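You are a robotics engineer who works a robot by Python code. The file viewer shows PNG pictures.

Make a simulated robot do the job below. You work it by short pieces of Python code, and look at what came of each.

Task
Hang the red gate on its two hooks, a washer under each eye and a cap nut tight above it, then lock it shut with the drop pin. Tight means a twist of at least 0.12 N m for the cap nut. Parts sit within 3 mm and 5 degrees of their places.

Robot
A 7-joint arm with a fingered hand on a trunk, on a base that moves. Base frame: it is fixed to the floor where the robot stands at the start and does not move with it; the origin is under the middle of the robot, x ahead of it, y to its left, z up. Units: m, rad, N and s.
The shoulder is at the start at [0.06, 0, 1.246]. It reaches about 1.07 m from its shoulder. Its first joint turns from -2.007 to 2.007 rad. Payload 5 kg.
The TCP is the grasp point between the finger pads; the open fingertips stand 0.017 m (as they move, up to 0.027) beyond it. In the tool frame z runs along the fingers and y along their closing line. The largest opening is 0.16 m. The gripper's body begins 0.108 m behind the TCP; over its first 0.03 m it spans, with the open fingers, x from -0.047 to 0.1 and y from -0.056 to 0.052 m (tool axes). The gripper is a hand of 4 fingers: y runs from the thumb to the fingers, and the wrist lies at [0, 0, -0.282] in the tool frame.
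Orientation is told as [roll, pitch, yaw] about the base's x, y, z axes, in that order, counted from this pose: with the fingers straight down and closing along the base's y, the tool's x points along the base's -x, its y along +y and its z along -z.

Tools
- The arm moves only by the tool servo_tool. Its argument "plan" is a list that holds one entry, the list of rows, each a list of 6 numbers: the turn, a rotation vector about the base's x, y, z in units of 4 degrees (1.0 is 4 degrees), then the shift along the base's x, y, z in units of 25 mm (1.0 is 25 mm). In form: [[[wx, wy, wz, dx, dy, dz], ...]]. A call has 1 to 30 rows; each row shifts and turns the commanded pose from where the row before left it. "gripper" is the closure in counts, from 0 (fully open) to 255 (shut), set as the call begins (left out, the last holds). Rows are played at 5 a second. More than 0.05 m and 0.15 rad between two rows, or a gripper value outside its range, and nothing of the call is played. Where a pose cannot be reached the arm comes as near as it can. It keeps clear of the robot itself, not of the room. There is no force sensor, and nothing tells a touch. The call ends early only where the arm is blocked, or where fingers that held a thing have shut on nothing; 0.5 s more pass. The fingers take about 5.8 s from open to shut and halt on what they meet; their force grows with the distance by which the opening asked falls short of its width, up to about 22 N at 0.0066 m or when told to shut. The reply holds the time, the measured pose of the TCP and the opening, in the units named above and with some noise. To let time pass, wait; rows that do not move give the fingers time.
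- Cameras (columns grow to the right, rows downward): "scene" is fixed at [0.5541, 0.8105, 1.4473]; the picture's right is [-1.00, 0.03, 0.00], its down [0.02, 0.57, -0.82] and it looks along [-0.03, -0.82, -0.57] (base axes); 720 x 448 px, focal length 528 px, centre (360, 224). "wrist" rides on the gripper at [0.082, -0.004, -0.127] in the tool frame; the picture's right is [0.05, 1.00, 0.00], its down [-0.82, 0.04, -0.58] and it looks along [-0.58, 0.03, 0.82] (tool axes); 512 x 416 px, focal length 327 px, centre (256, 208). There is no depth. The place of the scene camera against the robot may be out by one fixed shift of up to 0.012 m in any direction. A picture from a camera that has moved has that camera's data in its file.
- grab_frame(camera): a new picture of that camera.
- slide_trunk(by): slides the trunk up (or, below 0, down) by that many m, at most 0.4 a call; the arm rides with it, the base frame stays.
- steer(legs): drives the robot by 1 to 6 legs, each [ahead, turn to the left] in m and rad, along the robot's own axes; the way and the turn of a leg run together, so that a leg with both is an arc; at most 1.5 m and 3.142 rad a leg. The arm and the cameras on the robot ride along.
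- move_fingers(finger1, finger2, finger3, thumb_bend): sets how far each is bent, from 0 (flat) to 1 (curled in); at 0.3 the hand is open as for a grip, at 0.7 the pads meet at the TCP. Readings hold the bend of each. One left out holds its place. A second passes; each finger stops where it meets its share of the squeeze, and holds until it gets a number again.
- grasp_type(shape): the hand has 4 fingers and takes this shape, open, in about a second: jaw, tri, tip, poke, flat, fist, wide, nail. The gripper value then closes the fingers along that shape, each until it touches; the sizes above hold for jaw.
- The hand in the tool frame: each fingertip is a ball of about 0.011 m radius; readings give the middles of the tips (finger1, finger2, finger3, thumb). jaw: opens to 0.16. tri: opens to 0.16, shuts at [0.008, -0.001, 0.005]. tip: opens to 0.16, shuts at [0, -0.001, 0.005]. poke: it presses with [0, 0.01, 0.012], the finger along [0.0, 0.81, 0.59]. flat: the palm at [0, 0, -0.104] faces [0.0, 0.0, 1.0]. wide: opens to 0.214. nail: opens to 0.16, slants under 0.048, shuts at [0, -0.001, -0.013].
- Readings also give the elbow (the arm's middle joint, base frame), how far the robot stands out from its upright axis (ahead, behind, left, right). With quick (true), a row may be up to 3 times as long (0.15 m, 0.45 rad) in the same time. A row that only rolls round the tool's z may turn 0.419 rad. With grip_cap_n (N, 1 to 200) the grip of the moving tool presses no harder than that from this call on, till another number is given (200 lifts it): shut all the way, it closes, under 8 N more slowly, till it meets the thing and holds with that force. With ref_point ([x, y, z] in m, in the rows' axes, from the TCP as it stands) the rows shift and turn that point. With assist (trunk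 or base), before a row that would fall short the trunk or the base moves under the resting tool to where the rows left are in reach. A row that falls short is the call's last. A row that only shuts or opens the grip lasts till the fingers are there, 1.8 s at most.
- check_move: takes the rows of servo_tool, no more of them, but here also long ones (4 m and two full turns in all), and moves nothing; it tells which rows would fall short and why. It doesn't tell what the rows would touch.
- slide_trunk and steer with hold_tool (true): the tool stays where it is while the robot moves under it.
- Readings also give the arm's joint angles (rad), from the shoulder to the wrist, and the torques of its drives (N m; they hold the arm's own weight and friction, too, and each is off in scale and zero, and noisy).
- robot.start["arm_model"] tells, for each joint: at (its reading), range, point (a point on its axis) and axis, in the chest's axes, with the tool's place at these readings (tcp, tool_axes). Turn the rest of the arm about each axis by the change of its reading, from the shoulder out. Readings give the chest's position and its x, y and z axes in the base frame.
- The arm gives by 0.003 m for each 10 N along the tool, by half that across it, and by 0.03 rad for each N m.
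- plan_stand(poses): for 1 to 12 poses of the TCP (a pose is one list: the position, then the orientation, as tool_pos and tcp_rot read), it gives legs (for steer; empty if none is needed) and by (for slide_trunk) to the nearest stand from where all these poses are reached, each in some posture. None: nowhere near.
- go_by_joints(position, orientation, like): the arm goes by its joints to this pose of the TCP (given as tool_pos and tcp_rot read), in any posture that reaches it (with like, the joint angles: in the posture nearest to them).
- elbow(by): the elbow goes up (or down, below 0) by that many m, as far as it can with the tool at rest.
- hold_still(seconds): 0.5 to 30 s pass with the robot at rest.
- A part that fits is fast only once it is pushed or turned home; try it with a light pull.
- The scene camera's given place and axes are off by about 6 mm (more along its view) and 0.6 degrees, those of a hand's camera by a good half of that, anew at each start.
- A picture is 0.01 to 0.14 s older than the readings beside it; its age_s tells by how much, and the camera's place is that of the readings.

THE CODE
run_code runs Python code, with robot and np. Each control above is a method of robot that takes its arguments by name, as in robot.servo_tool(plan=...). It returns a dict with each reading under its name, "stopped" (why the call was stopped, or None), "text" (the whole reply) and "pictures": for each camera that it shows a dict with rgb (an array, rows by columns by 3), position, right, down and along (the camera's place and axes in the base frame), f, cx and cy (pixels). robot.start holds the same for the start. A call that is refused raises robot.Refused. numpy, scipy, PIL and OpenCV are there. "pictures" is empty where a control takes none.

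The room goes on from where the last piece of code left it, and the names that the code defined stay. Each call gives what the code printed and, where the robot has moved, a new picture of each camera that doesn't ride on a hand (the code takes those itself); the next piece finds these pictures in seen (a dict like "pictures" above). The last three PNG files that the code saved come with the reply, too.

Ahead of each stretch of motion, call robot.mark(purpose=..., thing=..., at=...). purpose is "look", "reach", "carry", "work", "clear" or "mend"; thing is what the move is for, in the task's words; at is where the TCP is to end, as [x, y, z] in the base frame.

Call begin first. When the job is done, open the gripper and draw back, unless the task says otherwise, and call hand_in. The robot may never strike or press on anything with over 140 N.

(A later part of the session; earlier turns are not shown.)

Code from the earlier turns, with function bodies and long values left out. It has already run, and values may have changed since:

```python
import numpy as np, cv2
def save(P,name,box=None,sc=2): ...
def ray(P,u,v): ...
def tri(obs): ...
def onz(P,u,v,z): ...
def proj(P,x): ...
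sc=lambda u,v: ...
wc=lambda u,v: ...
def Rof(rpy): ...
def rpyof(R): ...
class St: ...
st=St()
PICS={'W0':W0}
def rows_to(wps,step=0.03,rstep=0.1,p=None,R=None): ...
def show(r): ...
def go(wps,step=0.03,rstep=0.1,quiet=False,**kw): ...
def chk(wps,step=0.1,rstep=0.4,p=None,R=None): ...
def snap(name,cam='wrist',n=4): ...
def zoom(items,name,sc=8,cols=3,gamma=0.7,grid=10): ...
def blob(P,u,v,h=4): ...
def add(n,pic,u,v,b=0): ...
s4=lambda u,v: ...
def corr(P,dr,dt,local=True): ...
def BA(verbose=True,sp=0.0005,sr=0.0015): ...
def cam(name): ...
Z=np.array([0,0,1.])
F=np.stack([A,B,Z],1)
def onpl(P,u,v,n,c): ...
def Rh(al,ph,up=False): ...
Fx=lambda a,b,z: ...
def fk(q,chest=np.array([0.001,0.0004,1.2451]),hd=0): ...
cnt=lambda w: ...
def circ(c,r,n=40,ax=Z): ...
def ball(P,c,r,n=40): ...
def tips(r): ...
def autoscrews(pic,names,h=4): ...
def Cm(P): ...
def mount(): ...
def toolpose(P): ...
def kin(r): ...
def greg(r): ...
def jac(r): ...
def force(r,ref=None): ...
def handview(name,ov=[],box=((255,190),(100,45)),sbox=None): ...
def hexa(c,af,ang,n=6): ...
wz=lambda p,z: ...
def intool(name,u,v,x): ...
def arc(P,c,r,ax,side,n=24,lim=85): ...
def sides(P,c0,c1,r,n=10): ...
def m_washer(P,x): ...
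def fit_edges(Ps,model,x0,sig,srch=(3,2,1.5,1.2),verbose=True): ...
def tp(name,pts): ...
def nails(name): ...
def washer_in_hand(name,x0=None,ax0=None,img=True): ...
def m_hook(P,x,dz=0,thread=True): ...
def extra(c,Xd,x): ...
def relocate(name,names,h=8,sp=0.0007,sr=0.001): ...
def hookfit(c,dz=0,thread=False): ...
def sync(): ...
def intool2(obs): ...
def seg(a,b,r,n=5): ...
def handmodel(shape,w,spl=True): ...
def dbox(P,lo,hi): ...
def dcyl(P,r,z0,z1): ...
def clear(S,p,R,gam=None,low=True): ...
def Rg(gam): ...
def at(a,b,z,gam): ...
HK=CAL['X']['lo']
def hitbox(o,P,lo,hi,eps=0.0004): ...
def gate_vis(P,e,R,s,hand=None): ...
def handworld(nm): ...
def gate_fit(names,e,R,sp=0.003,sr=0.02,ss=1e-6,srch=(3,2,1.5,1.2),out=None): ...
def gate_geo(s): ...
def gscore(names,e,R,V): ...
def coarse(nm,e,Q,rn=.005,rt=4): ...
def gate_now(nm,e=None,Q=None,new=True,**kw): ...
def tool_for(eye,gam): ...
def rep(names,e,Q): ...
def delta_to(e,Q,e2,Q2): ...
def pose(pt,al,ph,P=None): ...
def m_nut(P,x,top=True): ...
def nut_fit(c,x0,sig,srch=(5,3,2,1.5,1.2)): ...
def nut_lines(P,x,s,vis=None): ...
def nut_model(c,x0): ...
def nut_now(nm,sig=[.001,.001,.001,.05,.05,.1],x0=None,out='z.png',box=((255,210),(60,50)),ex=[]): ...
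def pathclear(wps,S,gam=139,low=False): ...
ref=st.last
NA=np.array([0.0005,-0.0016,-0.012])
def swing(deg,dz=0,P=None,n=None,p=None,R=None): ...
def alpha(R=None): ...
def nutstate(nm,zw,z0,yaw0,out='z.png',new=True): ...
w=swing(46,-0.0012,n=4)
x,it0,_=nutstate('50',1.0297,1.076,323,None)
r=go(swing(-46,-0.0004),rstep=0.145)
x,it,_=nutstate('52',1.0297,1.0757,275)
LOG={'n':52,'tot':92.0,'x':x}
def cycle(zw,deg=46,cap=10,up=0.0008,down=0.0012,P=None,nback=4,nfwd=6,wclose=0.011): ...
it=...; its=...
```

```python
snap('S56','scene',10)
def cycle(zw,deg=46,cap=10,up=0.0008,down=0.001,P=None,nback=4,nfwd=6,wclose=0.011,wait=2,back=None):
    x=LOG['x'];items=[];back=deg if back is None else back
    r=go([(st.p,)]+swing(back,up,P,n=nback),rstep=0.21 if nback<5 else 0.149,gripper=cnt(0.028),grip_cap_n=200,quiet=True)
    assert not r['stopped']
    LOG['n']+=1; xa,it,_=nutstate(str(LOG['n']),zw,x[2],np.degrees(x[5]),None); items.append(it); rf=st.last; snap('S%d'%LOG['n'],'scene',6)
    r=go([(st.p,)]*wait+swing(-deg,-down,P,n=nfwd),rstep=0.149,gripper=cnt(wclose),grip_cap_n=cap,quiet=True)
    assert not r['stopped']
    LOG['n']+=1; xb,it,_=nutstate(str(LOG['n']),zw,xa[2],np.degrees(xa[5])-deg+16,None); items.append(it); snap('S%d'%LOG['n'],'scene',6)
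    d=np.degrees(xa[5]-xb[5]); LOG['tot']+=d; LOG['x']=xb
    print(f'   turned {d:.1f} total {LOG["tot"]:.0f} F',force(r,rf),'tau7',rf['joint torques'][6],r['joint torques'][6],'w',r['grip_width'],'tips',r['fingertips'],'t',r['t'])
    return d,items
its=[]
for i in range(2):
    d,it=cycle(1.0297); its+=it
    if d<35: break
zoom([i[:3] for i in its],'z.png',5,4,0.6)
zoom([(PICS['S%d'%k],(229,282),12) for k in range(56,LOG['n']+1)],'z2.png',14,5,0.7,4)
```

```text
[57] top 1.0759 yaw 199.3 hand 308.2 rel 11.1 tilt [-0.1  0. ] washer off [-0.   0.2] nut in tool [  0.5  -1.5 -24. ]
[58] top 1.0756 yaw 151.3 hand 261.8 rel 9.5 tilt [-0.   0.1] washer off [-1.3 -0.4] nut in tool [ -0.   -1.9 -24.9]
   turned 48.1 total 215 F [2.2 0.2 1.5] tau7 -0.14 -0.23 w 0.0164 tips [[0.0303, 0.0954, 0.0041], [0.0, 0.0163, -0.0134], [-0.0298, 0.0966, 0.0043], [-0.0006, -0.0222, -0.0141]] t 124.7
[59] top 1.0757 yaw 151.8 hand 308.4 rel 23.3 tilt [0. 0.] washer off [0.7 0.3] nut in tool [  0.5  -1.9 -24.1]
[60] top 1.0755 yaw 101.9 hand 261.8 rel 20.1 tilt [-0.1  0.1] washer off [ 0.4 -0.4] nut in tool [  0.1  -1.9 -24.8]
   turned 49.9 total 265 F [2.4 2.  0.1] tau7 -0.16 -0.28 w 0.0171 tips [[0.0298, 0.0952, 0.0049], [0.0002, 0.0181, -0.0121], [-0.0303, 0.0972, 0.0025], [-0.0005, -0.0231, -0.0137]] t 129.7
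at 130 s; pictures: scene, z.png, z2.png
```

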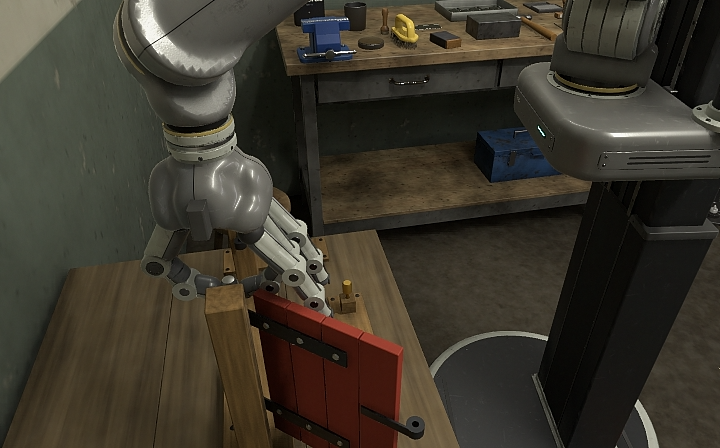

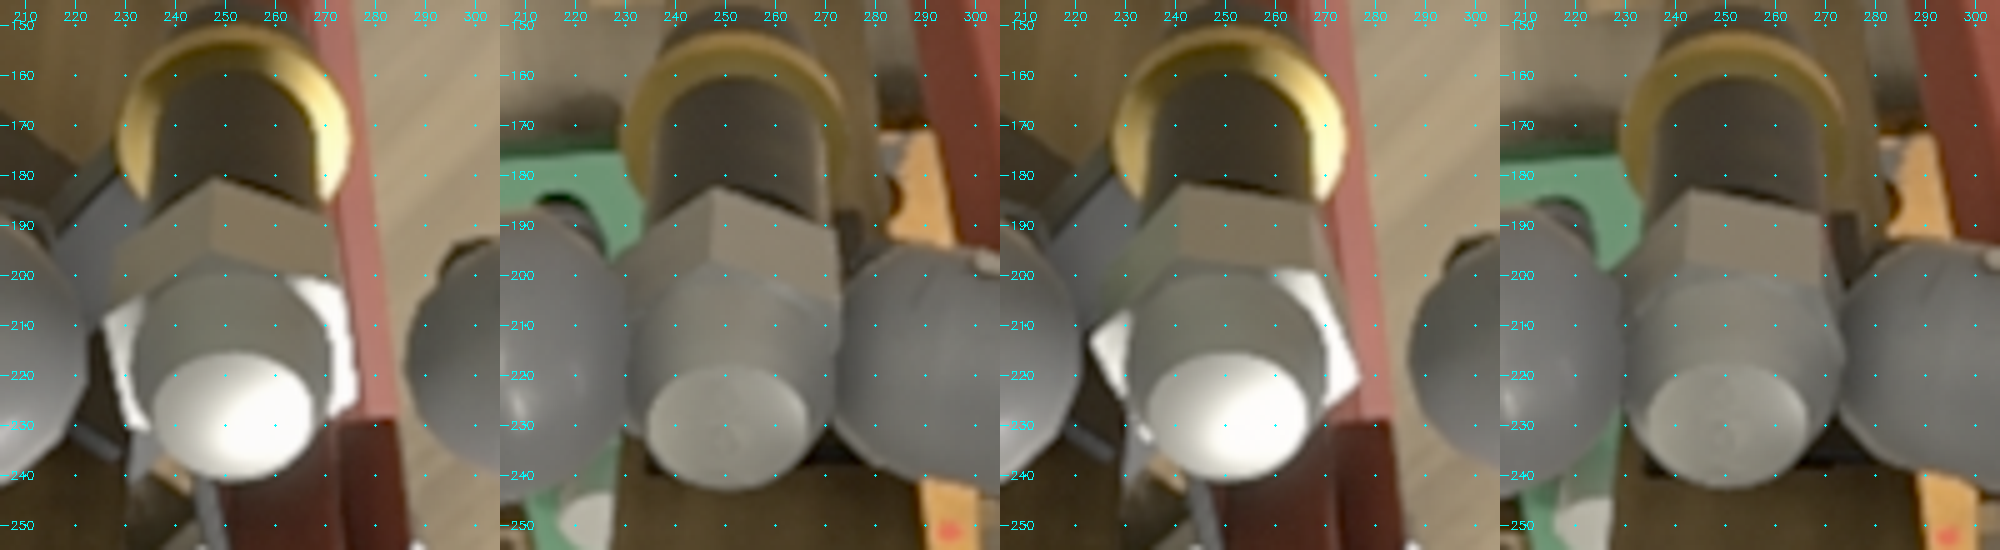

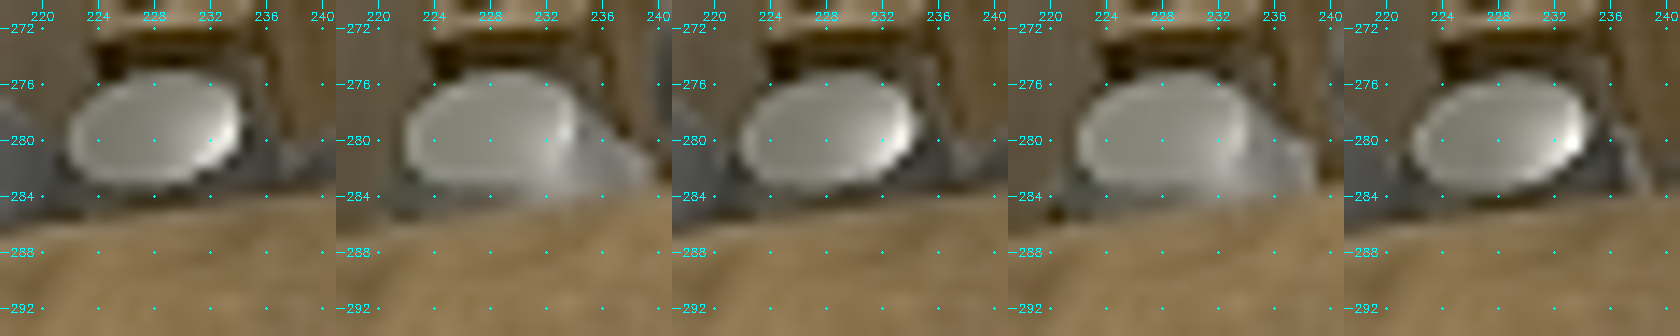

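```python
def scene_top(k):
    c=cam('S%d'%k); x=fit_edges(c,lambda P,x:[circ(x,.0065,40)],wz(HK,1.076),[.002,1e-5,.002],srch=(2,1.5,1.2),verbose=False); return round(x[2]*1000,2)
print([scene_top(k) for k in range(56,61)])
its=[]
for i in range(4):
    d,it=cycle(1.0297,up=0.0008,down=0.00096); its+=it; print(scene_top(LOG['n']))
    if d<35: break
zoom([i[:3] for i in its],'z.png',4,4,0.6)
```

```text
[np.float64(1075.2), np.float64(1075.22), np.float64(1074.98), np.float64(1075.03), np.float64(1074.74)]
[61] top 1.0756 yaw 101.7 hand 308.5 rel -26.7 tilt [0.  0.1] washer off [ 1.  -0.5] nut in tool [  0.   -2.2 -24. ]
[62] top 1.0756 yaw 76.0 hand 261.9 rel -5.9 tilt [-0.1  0. ] washer off [0.3 0.2] nut in tool [ -0.3  -1.8 -24.6]
   turned 25.8 total 291 F [2.5 0.6 1. ] tau7 -0.17 -0.21 w 0.0155 tips [[0.0299, 0.0937, 0.0045], [0.0002, 0.0169, -0.013], [-0.031, 0.0966, 0.0046], [0.0005, -0.0219, -0.0139]] t 134.6
1074.62
at 135 s; pictures: scene, z.png
```

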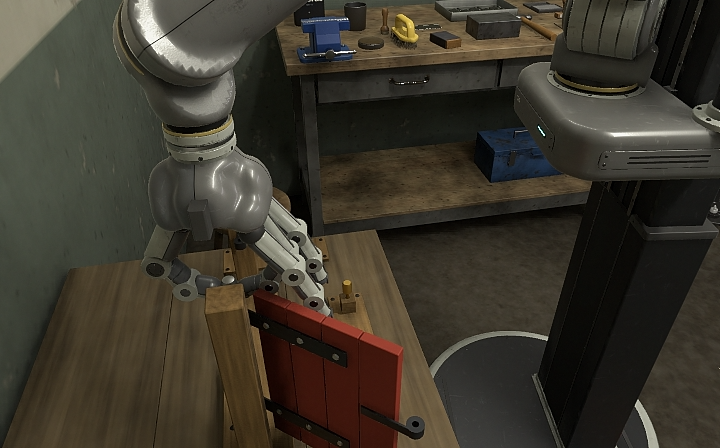

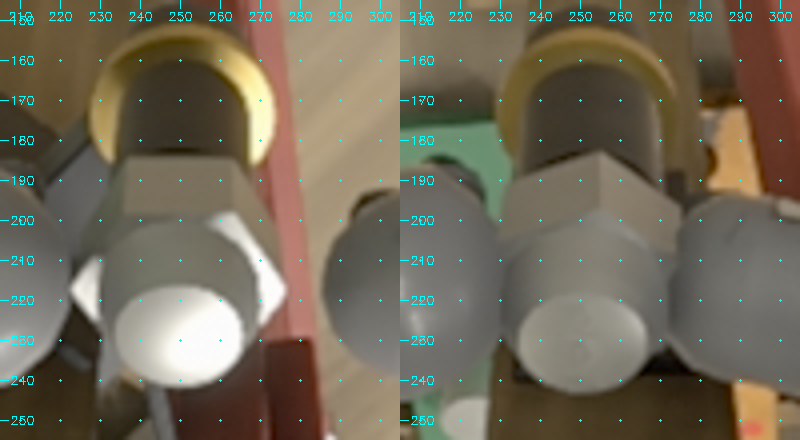

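```python
def relof(x,k): return (np.degrees(x[5])-alpha(toolpose(PICS['W%d'%k])[1])+30)%60-30
_nutstate=nutstate
def nutstate(nm,*a,**k):
    o=_nutstate(nm,*a,**k); LOG[nm]=o; return o
def lagging(d,deg):
    k=LOG['n'];ra=relof(LOG[str(k-1)][0],k-1); lag=deg-d-max(0,-ra); print('   lag',round(lag,1)); return lag>6
its=[]
for i in range(4):
    d,it=cycle(1.0297,up=0.0008,down=0.001); its+=it; print(scene_top(LOG['n']))
    if lagging(d,46.5): break
zoom([i[:3] for i in its],'z.png',4,4,0.6)
```

```text
[63] top 1.0753 yaw 76.3 hand 308.0 rel 8.3 tilt [-0.1  0.1] washer off [-0.2  0.6] nut in tool [  0.8  -2.  -24.6]
[64] top 1.0753 yaw 28.2 hand 261.6 rel 6.6 tilt [-0.1  0.1] washer off [1.  1.2] nut in tool [ -0.   -1.9 -24.8]
   turned 48.1 total 339 F [2.2 2.1 2.8] tau7 -0.15 -0.12 w 0.0156 tips [[0.0297, 0.0949, 0.0043], [0.0001, 0.0167, -0.0116], [-0.0303, 0.1068, -0.0016], [0.0003, -0.0214, -0.0143]] t 139.7
1074.45
   lag -1.6
[65] top 1.0749 yaw 28.6 hand 308.1 rel 20.5 tilt [0.  0.1] washer off [ 1.8 -0.2] nut in tool [  1.3  -2.4 -25.2]
[66] top 1.0751 yaw -25.6 hand 261.8 rel 12.6 tilt [-0.1  0.1] washer off [0.4 0.4] nut in tool [ -0.5  -2.2 -25.2]
   turned 54.2 total 393 F [2.6 1.1 2.9] tau7 -0.23 -0.09 w 0.0168 tips [[0.0303, 0.1047, -0.0006], [-0.0002, 0.017, -0.0118], [-0.0295, 0.0958, 0.0041], [-0.0001, -0.0223, -0.0133]] t 144.6
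1074.29
   lag -7.7
[67] top 1.0752 yaw -24.2 hand 308.4 rel 27.4 tilt [-0.  0.] washer off [0.7 0.5] nut in tool [  0.6  -2.9 -25. ]
[68] top 1.0748 yaw -70.6 hand 261.8 rel 27.5 tilt [0.  0.1] washer off [0.5 1. ] nut in tool [  0.4  -2.2 -26.2]
   turned 46.4 total 440 F [2.8 2.4 1.3] tau7 -0.15 -0.16 w 0.018 tips [[0.0303, 0.0953, 0.004], [0.0001, 0.0183, -0.0137], [-0.0297, 0.1043, 0.0004], [0.0002, -0.0231, -0.0134]] t 149.5
1074.18
   lag 0.1
[69] top 1.0748 yaw -70.2 hand 308.0 rel -18.1 tilt [-0.1  0.1] washer off [0.7 1.6] nut in tool [  0.2  -2.8 -25.8]
[70] top 1.0743 yaw -100.6 hand 261.7 rel -2.3 tilt [0.  0.1] washer off [0.8 1.7] nut in tool [  0.6  -2.1 -26.2]
   turned 30.5 total 470 F [3.2 1.4 0.2] tau7 -0.18 -0.14 w 0.0147 tips [[0.0297, 0.0962, 0.0038], [0.0002, 0.0153, -0.0126], [-0.0303, 0.0951, 0.004], [-0.0004, -0.0221, -0.0137]] t 154.5
1074.07
   lag -2.1
at 155 s; pictures: scene, z.png
```

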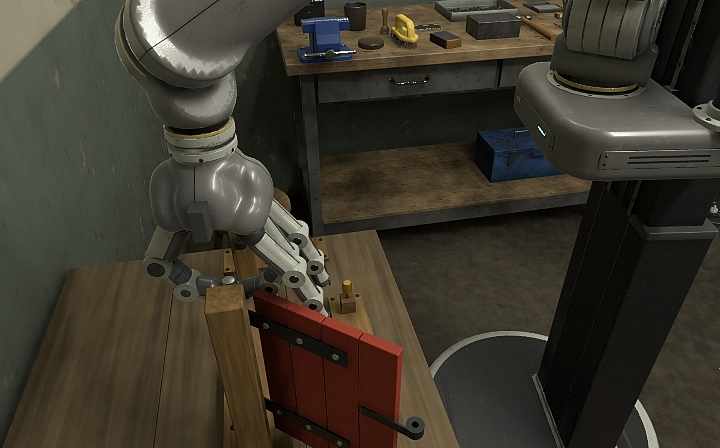

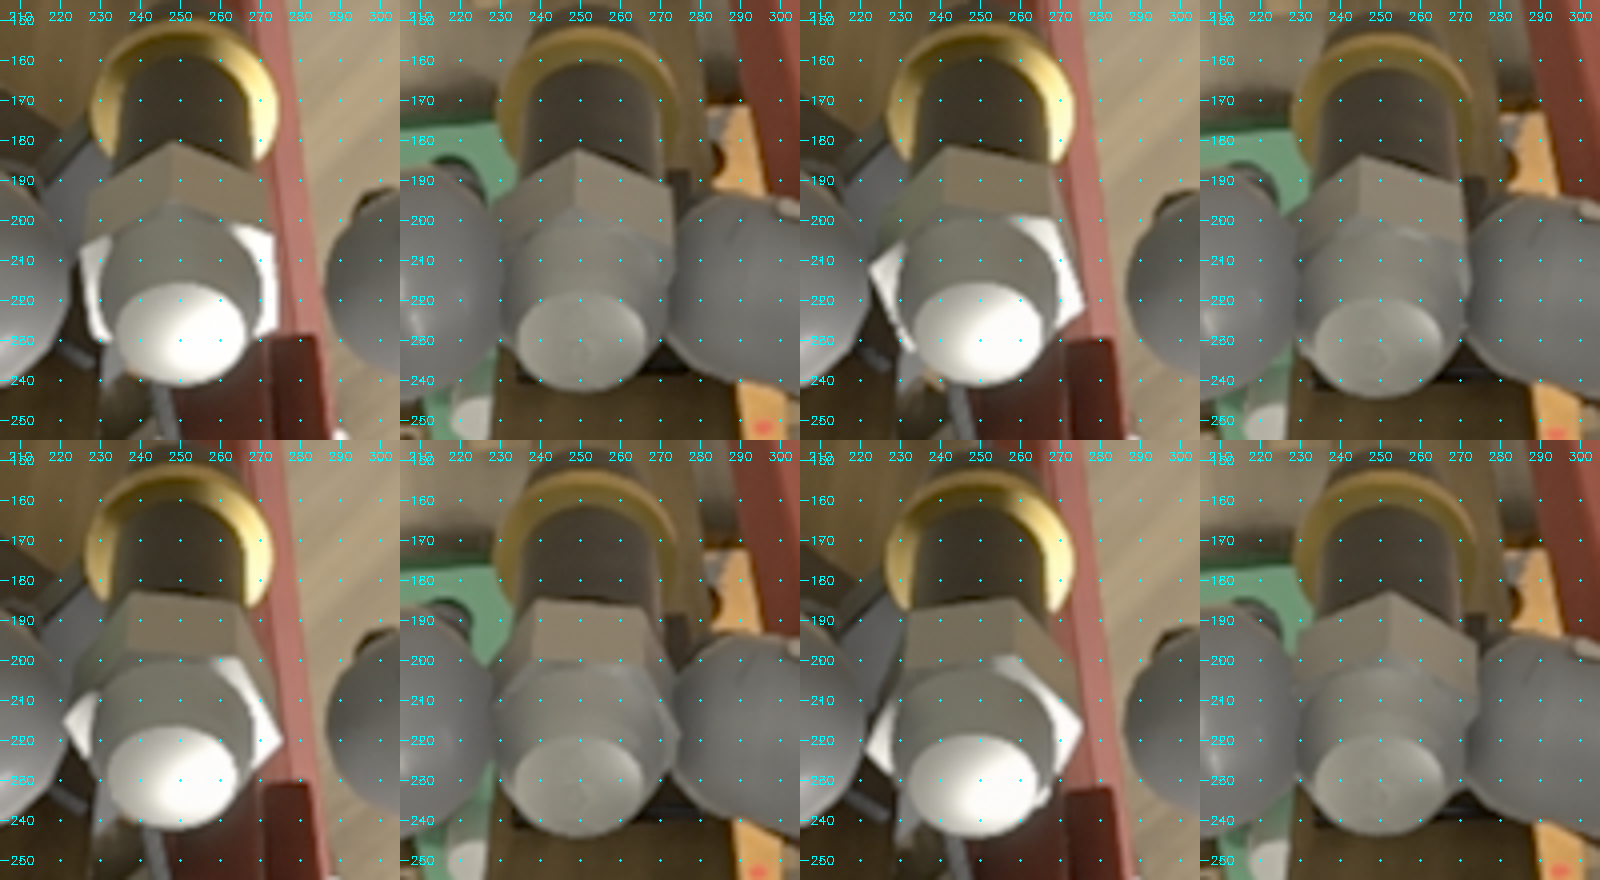

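```python
def boxedges(lo,hi,f):
    L=[]
    for ax in range(3):
        o=[i for i in range(3) if i!=ax]
        for u in(lo,hi):
            for v in(lo,hi):
                P=np.zeros((20,3));P[:,ax]=np.linspace(lo[ax],hi[ax],20);P[:,o[0]]=u[o[0]];P[:,o[1]]=v[o[1]];L.append(f(P))
    return L
ov=boxedges([-.018,.04,1.0],[.018,.076,1.099],lambda P:wz(HK,0)+P@F.T)
zoom([(cam('W69'),(200,250),(110,110),ov),(cam('S69'),(225,290),(70,70),ov)],'z.png',5,2,0.6,20)
```

```text
at 155 s; pictures: none, as the robot has not moved
```

View /workdir/runs/start0/z.png

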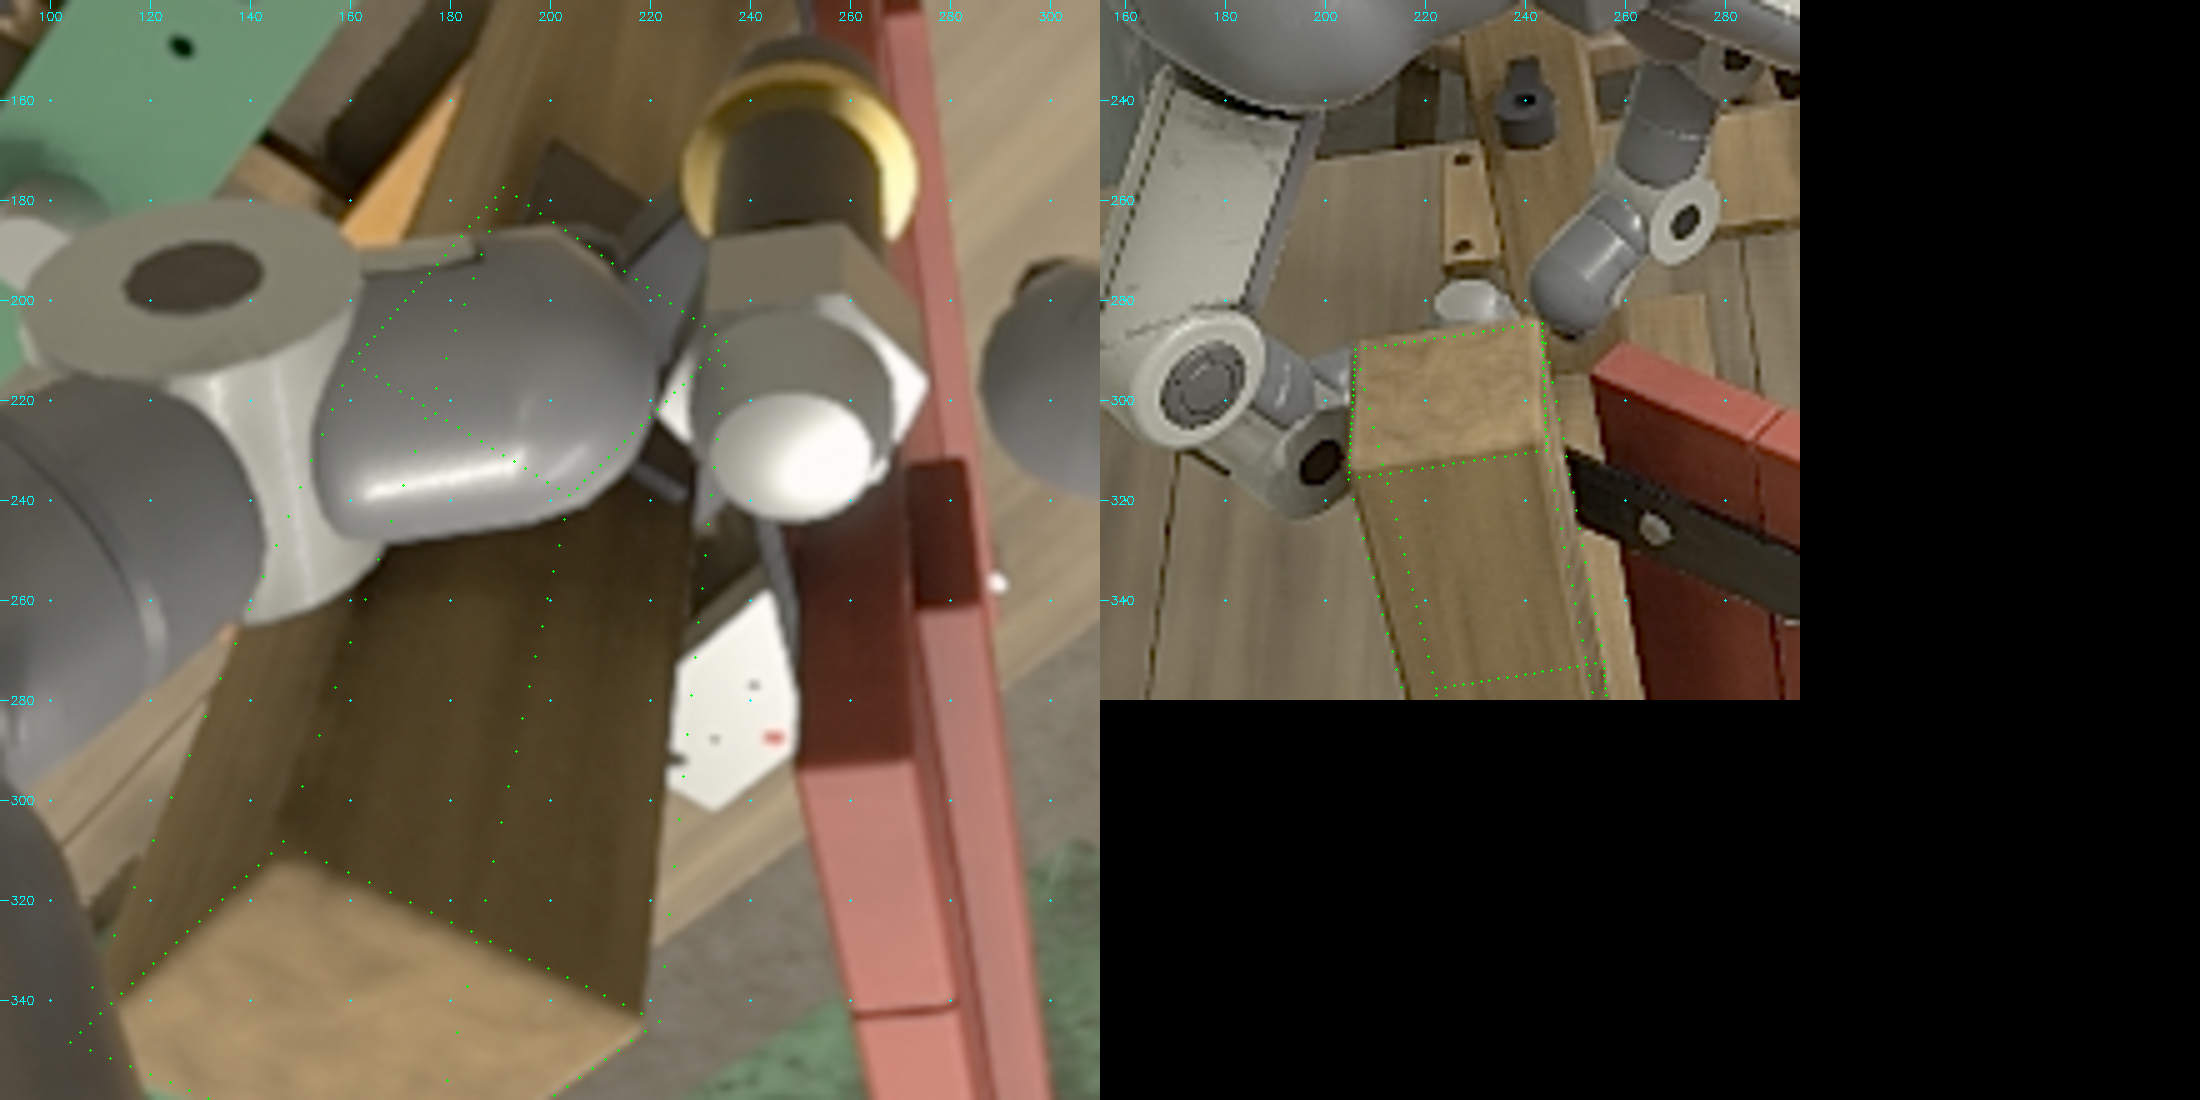

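```python
def cycle2(zw,a0,a1,ph,cap=10,press=0.0006,nback=4,nfwd=7,wclose=0.011,wait=2):
    x=LOG['x'];items=[];C=LOG['C'];P=LOG['P'];al=alpha()
    w=[pose(C+press*Z,a,ph,P) for a in np.linspace(al,a0,nback+1)[1:]]
    r=go([(st.p,)]+w,rstep=0.25 if ph==0 else 0.149,gripper=cnt(0.028),grip_cap_n=200,quiet=True)
    assert not r['stopped']
    LOG['n']+=1; xa,it,nt=nutstate(str(LOG['n']),zw,x[2],np.degrees(x[5]),None); items.append(it); rf=st.last
    dz=-(a0-a1+5)/360*0.00125
    w=[pose(C+(press*max(0,1-3*t)+dz*t)*Z,a0+(a1-a0)*t,ph,P) for t in np.linspace(0,1,nfwd+1)[1:]]
    r=go([(st.p,)]*wait+w,rstep=0.149,gripper=cnt(wclose),grip_cap_n=cap,quiet=True)
    assert not r['stopped']
    LOG['n']+=1; xb,it,_=nutstate(str(LOG['n']),zw,xa[2],np.degrees(xa[5])-(a0-a1)+13,None); items.append(it); snap('S%d'%LOG['n'],'scene',6)
    d=np.degrees(xa[5]-xb[5]); LOG['tot']+=d; LOG['x']=xb; LOG['C']=C+dz*Z
    print(f'   turned {d:.1f} total {LOG["tot"]:.0f} Fopen',force(rf),'F',force(r),'tau7',rf['joint torques'][6],r['joint torques'][6],'w',r['grip_width'],'q',r['joint angles'],'t',r['t'])
    return d,items
LOG['P']=np.array([0.0003,-0.0018,-0.012]); LOG['C']=st.p+st.R@NA+[0.0006,0.0005,0.0006]; print(LOG['C'],HK)
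its=[]
for i in range(6):
    d,it=cycle2(1.0297,315,262,0); its+=it; print(scene_top(LOG['n']))
    if lagging(d,53): break
zoom([i[:3] for i in its],'z.png',4,4,0.6)
```

```text
[0.6887 0.3759 1.0612] [0.6887 0.3762 0.9017]
[71] top 1.0751 yaw -100.2 hand 315.2 rel 4.7 tilt [-0.  0.] washer off [0.6 1.4] nut in tool [ -0.   -2.4 -25.2]
[72] top 1.0745 yaw -153.0 hand 261.9 rel 5.0 tilt [-0.1  0.1] washer off [ 0.6 -0.3] nut in tool [ -0.   -1.7 -25.3]
   turned 52.9 total 523 Fopen [0.4 0.5 0.9] F [ 1.3 -0.1  1.2] tau7 -0.13 -0.16 w 0.0158 q [-0.96, 0.812, -0.543, 1.381, -2.347, -1.255, 0.663] t 159.7
1074.0
   lag 0.1
[73] top 1.0751 yaw -153.8 hand 315.1 rel 11.2 tilt [-0.1 -0.1] washer off [-1.7  1.8] nut in tool [ -0.9  -1.4 -23.9]
[74] top 1.0747 yaw -208.0 hand 261.8 rel 10.2 tilt [-0.1  0.1] washer off [-0.1  0.4] nut in tool [ -0.1  -1.5 -24.6]
   turned 54.3 total 577 Fopen [ 0.3 -0.1  0.1] F [1.2 0.3 1.5] tau7 -0.14 -0.16 w 0.0158 q [-0.969, 0.815, -0.552, 1.381, -2.346, -1.253, 0.667] t 164.8
1073.89
   lag -1.3
[75] top 1.0747 yaw -208.1 hand 315.4 rel 16.5 tilt [ 0. -0.] washer off [1.  1.5] nut in tool [  0.2  -1.7 -25. ]
[76] top 1.0742 yaw -266.1 hand 261.8 rel 12.1 tilt [-0.1 -0. ] washer off [-0.7  0.7] nut in tool [ -0.2  -1.8 -25.1]
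   turned 58.0 total 635 Fopen [ 0.1  0.8 -0.4] F [1.  0.5 1.5] tau7 -0.19 -0.2 w 0.0162 q [-0.969, 0.817, -0.553, 1.379, -2.342, -1.26, 0.667] t 169.6
1073.68
   lag -5.0
[77] top 1.0745 yaw -265.7 hand 315.2 rel 19.1 tilt [ 0.1 -0. ] washer off [-0.   1.1] nut in tool [ -0.1  -1.3 -24.8]
[78] top 1.0740 yaw -324.3 hand 262.0 rel 13.7 tilt [-0.  0.] washer off [ 0.3 -0.1] nut in tool [ -0.   -1.7 -25.4]
   turned 58.6 total 694 Fopen [0.  0.3 1. ] F [-0.  -0.3  1.6] tau7 -0.16 -0.17 w 0.0161 q [-0.969, 0.813, -0.555, 1.384, -2.342, -1.25, 0.656] t 174.9
1073.37
   lag -5.6
[79] top 1.0740 yaw -323.8 hand 315.3 rel 20.8 tilt [0.  0.1] washer off [0.1 1.6] nut in tool [  0.7  -1.5 -25.2]
[80] top 1.0742 yaw -380.9 hand 261.9 rel 17.2 tilt [-0.1  0.1] washer off [0.9 1. ] nut in tool [ -0.4  -1.8 -24.8]
   turned 57.0 total 751 Fopen [-0.1  0.3 -0.2] F [ 1.1  0.5 -0.4] tau7 -0.13 -0.18 w 0.0174 q [-0.962, 0.815, -0.543, 1.377, -2.351, -1.257, 0.665] t 180.2
1073.13
   lag -4.0
[81] top 1.0740 yaw -381.2 hand 315.2 rel 23.6 tilt [0. 0.] washer off [-0.2  1. ] nut in tool [ -0.7  -2.3 -24.2]
[82] top 1.0736 yaw -436.5 hand 261.9 rel 21.6 tilt [-0.   0.1] washer off [0.5 0.8] nut in tool [ -0.4  -1.5 -24.9]
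   turned 55.3 total 806 Fopen [ 0.8  0.2 -0.3] F [ 0.3 -0.1  0.7] tau7 -0.16 -0.19 w 0.0175 q [-0.967, 0.815, -0.55, 1.384, -2.349, -1.248, 0.66] t 185.1
1072.95
   lag -2.3
at 185 s; pictures: scene, z.png
```

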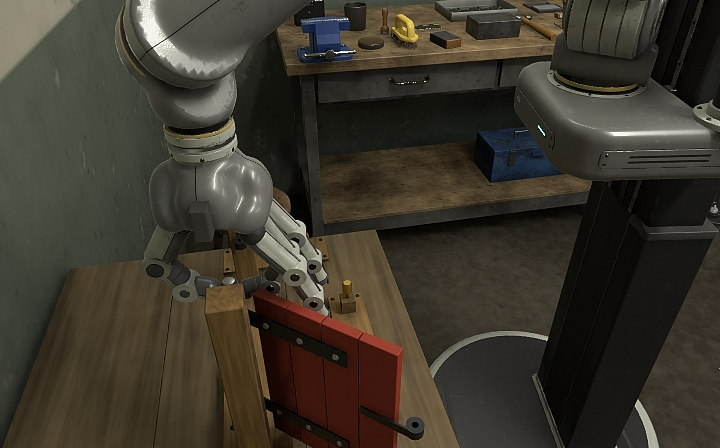

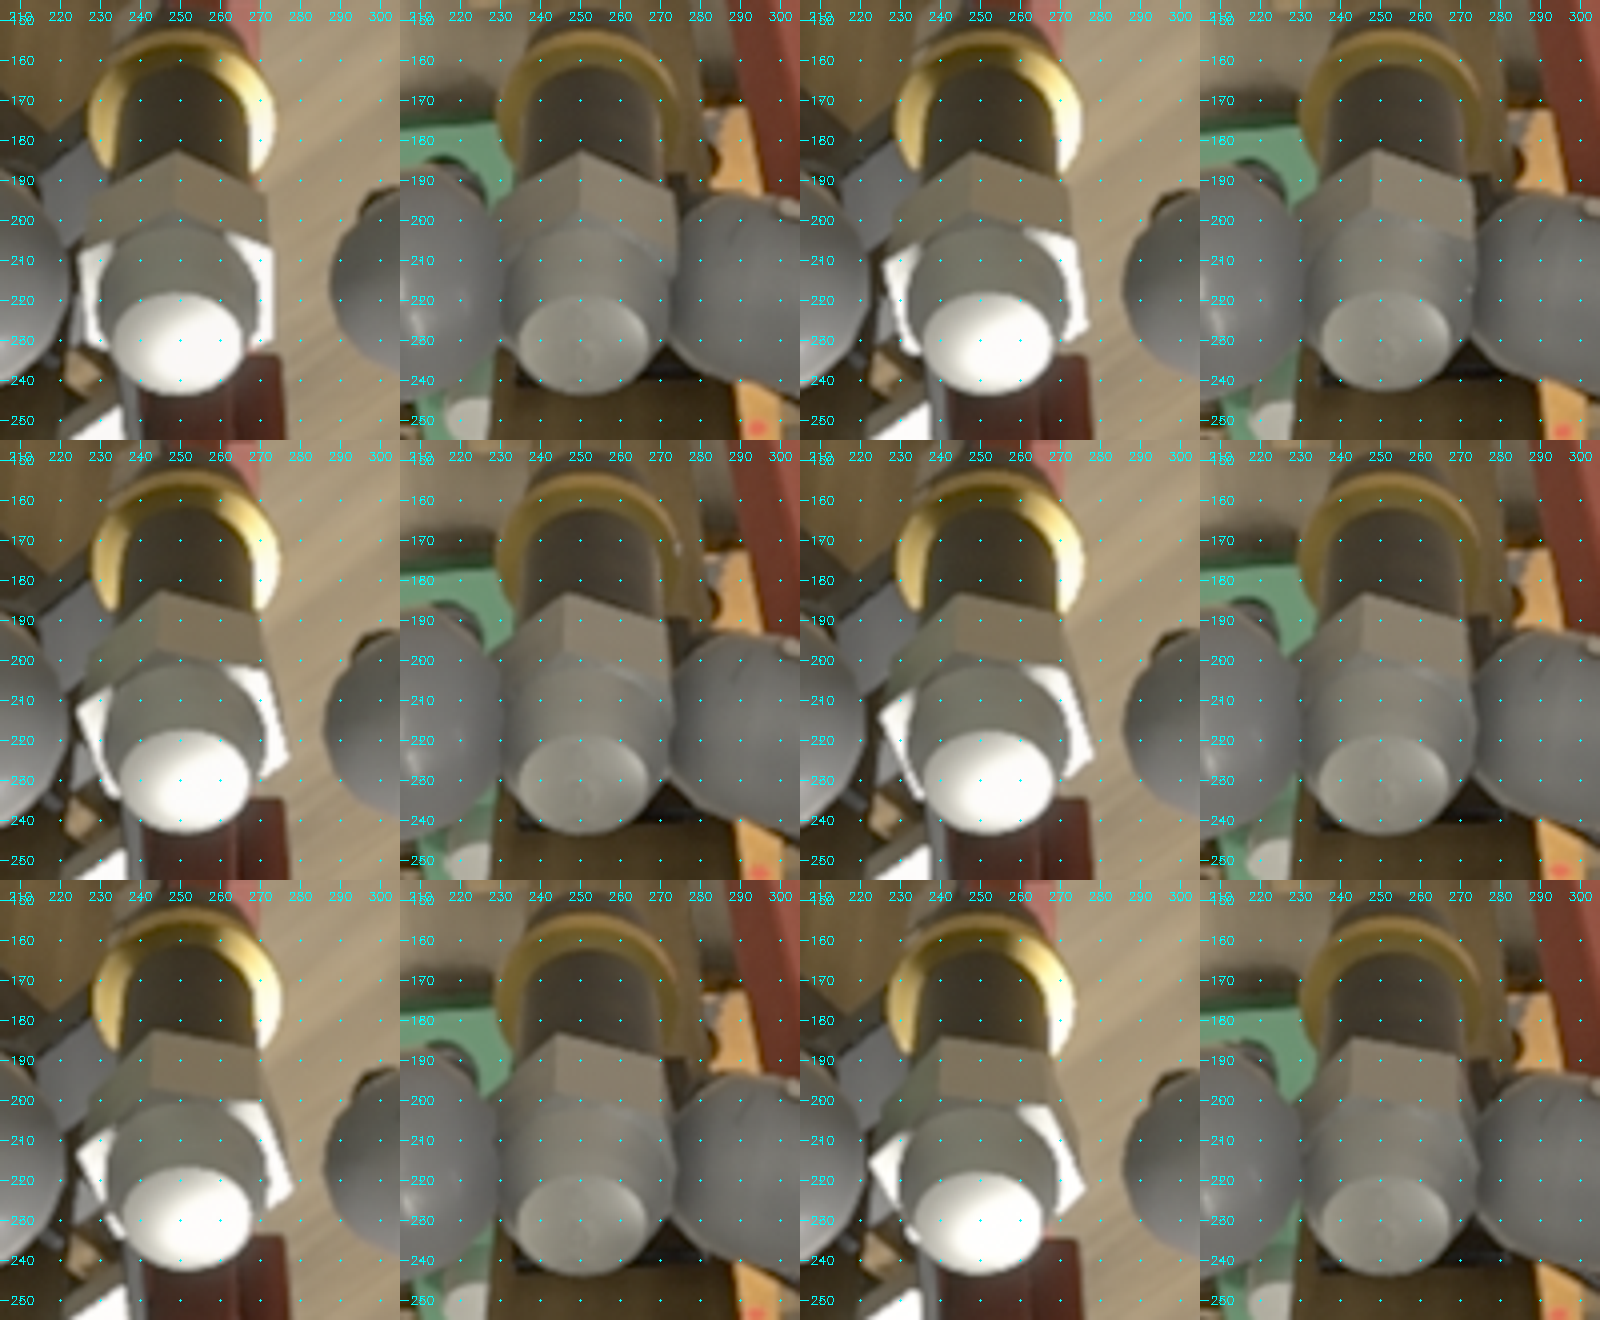

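```python
its=[]
for i in range(6):
    d,it=cycle2(1.0297,315,262,0); its+=it; print(scene_top(LOG['n']))
    if lagging(d,53): break
zoom([i[:3] for i in its],'z.png',4,4,0.6)
```

```text
[83] top 1.0741 yaw -436.2 hand 315.2 rel 28.6 tilt [-0. -0.] washer off [0.7 0.6] nut in tool [ -1.   -2.2 -24. ]
[84] top 1.0733 yaw -487.9 hand 261.9 rel -29.8 tilt [0.  0.1] washer off [-0.5 -0.6] nut in tool [ -0.8  -1.5 -25.1]
   turned 51.7 total 858 Fopen [ 0.4  0.2 -0.1] F [-0.4  0.3  2.1] tau7 -0.11 -0.16 w 0.0186 q [-0.967, 0.817, -0.553, 1.381, -2.344, -1.257, 0.663] t 190.2
1072.77
   lag 1.3
[85] top 1.0733 yaw -487.9 hand 315.1 rel -23.1 tilt [0.1 0.1] washer off [1.3 0. ] nut in tool [ -0.   -1.5 -25.6]
[86] top 1.0734 yaw -522.7 hand 261.7 rel -4.3 tilt [-0.1  0.1] washer off [0.4 0.8] nut in tool [ -0.9  -1.5 -25.1]
   turned 34.7 total 892 Fopen [0.6 0.2 0.6] F [2.4 0.8 1.3] tau7 -0.12 -0.16 w 0.0161 q [-0.97, 0.817, -0.557, 1.381, -2.339, -1.257, 0.663] t 195.5
1072.67
   lag -4.8
[87] top 1.0736 yaw -522.2 hand 315.1 rel 2.6 tilt [-0. -0.] washer off [-1.2  0.8] nut in tool [ -0.6  -2.1 -23.7]
[88] top 1.0733 yaw -575.3 hand 261.7 rel 3.0 tilt [-0.1  0.1] washer off [-0.5  0.7] nut in tool [ -0.9  -1.7 -24.1]
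   turned 53.1 total 946 Fopen [ 0.1  0.4 -0.4] F [0.3 0.2 2. ] tau7 -0.14 -0.17 w 0.0157 q [-0.97, 0.817, -0.559, 1.382, -2.337, -1.257, 0.661] t 200.6
1072.59
   lag -0.1
[89] top 1.0733 yaw -574.7 hand 315.4 rel 9.9 tilt [-0.  0.] washer off [0.5 1.9] nut in tool [ -0.6  -1.5 -24.9]
[90] top 1.0729 yaw -630.0 hand 261.8 rel 8.3 tilt [-0.   0.1] washer off [-0.9  0.5] nut in tool [ -0.8  -1.5 -24.5]
   turned 55.3 total 1001 Fopen [0.3 0.4 0.4] F [0.3 0.  0.9] tau7 -0.16 -0.08 w 0.0153 q [-0.97, 0.819, -0.562, 1.382, -2.33, -1.257, 0.654] t 205.7
1072.38
   lag -2.3
[91] top 1.0733 yaw -630.1 hand 315.1 rel 14.8 tilt [-0.  0.] washer off [0.4 1.1] nut in tool [ -0.9  -2.5 -24.3]
[92] top 1.0730 yaw -685.6 hand 262.0 rel 12.4 tilt [-0.  0.] washer off [0.6 1.4] nut in tool [ -1.5  -1.4 -23.7]
   turned 55.5 total 1056 Fopen [-0.6  0.9  0.6] F [-0.1  0.2  0.4] tau7 -0.27 -0.06 w 0.0163 q [-0.965, 0.813, -0.55, 1.382, -2.349, -1.251, 0.66] t 210.9
1075.73
   lag -2.5
[93] top 1.0730 yaw -686.3 hand 315.1 rel 18.6 tilt [-0.  0.] washer off [-0.1  0.7] nut in tool [ -1.1  -2.  -23.7]
[94] top 1.0724 yaw -741.7 hand 262.2 rel 16.1 tilt [-0.   0.1] washer off [ 1.1 -0.2] nut in tool [ -1.3  -1.3 -25.3]
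   turned 55.4 total 1112 Fopen [0.4 0.5 0.4] F [ 0.5 -0.3  1. ] tau7 -0.17 -0.17 w 0.0173 q [-0.965, 0.815, -0.553, 1.384, -2.34, -1.251, 0.651] t 216.1
1075.7
   lag -2.4
at 216 s; pictures: scene, z.png
```

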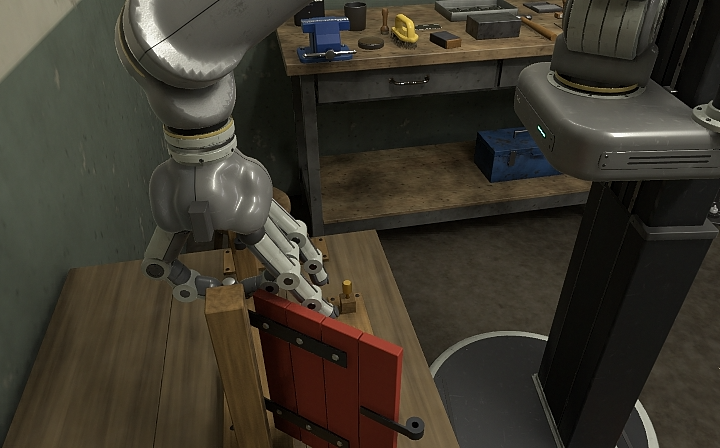

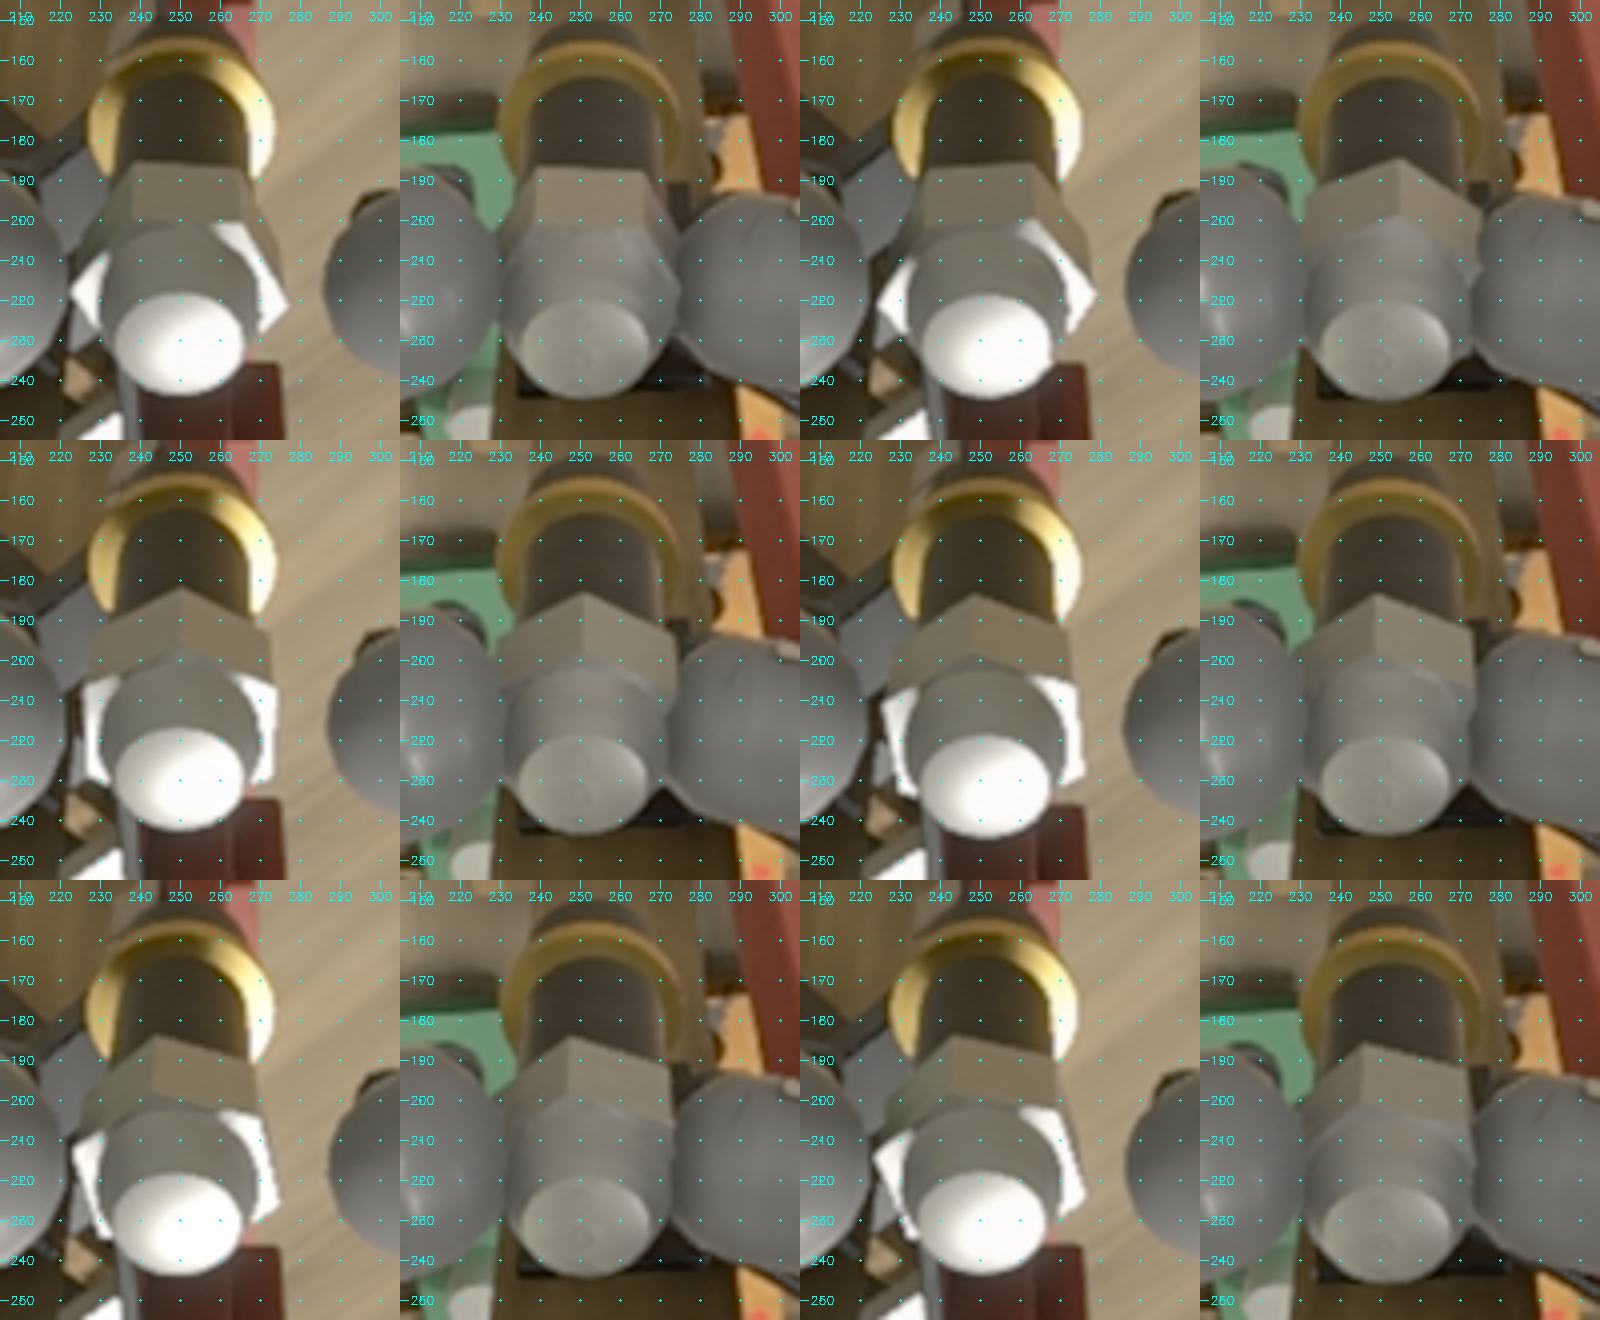

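```python
def scene_top(k,z=1.072):
    c=cam('S%d'%k); x=fit_edges(c,lambda P,x:[arc(P,x,.0065,Z,'far',30,100)],wz(HK,z),[.002,1e-5,.002],srch=(2,1.5,1.2),verbose=False); return round(float(x[2]*1000),2)
print([scene_top(k) for k in range(82,95,2)])
its=[]
for i in range(4):
    d,it=cycle2(1.0297,315,262,0); its+=it; print(scene_top(LOG['n']))
    if lagging(d,53): break
zoom([i[:3] for i in its],'z.png',4,4,0.6)
```

```text
[1072.95, 1072.77, 1072.7, 1072.63, 1072.35, 1072.14, 1071.84]
[95] top 1.0730 yaw -741.5 hand 315.0 rel 23.4 tilt [0. 0.] washer off [0.8 1.6] nut in tool [ -2.2  -3.  -24.2]
[96] top 1.0727 yaw -796.7 hand 262.0 rel 21.2 tilt [-0.1  0.1] washer off [0.4 0.6] nut in tool [ -2.9  -1.5 -24.4]
   turned 55.2 total 1167 Fopen [-0.1  0.5  0.2] F [-0.7  0.3  0.2] tau7 -0.2 -0.21 w 0.0175 q [-0.972, 0.819, -0.564, 1.386, -2.335, -1.255, 0.651] t 221.9
1071.61
   lag -2.2
[97] top 1.0725 yaw -796.7 hand 315.3 rel 28.0 tilt [ 0. -0.] washer off [0.5 1. ] nut in tool [ -2.3  -2.8 -24.3]
[98] top 1.0720 yaw -850.5 hand 261.7 rel 27.7 tilt [0.  0.1] washer off [1.5 0.3] nut in tool [ -2.5  -1.2 -24.4]
   turned 53.9 total 1221 Fopen [ 0.1  0.7 -0.9] F [-0.7 -1.9  0.9] tau7 -0.15 -0.2 w 0.0176 q [-0.97, 0.819, -0.564, 1.384, -2.328, -1.255, 0.651] t 227.2
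1071.54
   lag -0.9
[99] top 1.0722 yaw -850.2 hand 315.5 rel -25.7 tilt [ 0.1 -0. ] washer off [-0.5  0.9] nut in tool [ -2.4  -2.  -25. ]
[100] top 1.0721 yaw -885.3 hand 262.3 rel -7.6 tilt [-0.1  0.1] washer off [0.2 0.1] nut in tool [ -2.   -1.1 -24.4]
   turned 35.1 total 1256 Fopen [ 0.5  0.3 -0.3] F [-2.4 -0.2  1. ] tau7 -0.11 -0.18 w 0.0159 q [-0.974, 0.824, -0.569, 1.379, -2.328, -1.26, 0.648] t 232.4
1071.45
   lag -7.8
[101] top 1.0721 yaw -885.7 hand 315.3 rel -1.0 tilt [ 0. -0.] washer off [ 2.  -0.3] nut in tool [ -2.3  -2.4 -24.5]
[102] top 1.0718 yaw -937.5 hand 262.0 rel 0.5 tilt [0.  0.1] washer off [0.7 0.1] nut in tool [ -2.3  -1.4 -24.6]
   turned 51.8 total 1308 Fopen [ 0.5  0.1 -0.7] F [-2.5 -0.5  3.3] tau7 -0.14 -0.1 w 0.0157 q [-0.979, 0.822, -0.574, 1.382, -2.328, -1.258, 0.649] t 237.5
1071.39
   lag 0.2
at 237 s; pictures: scene, z.png
```

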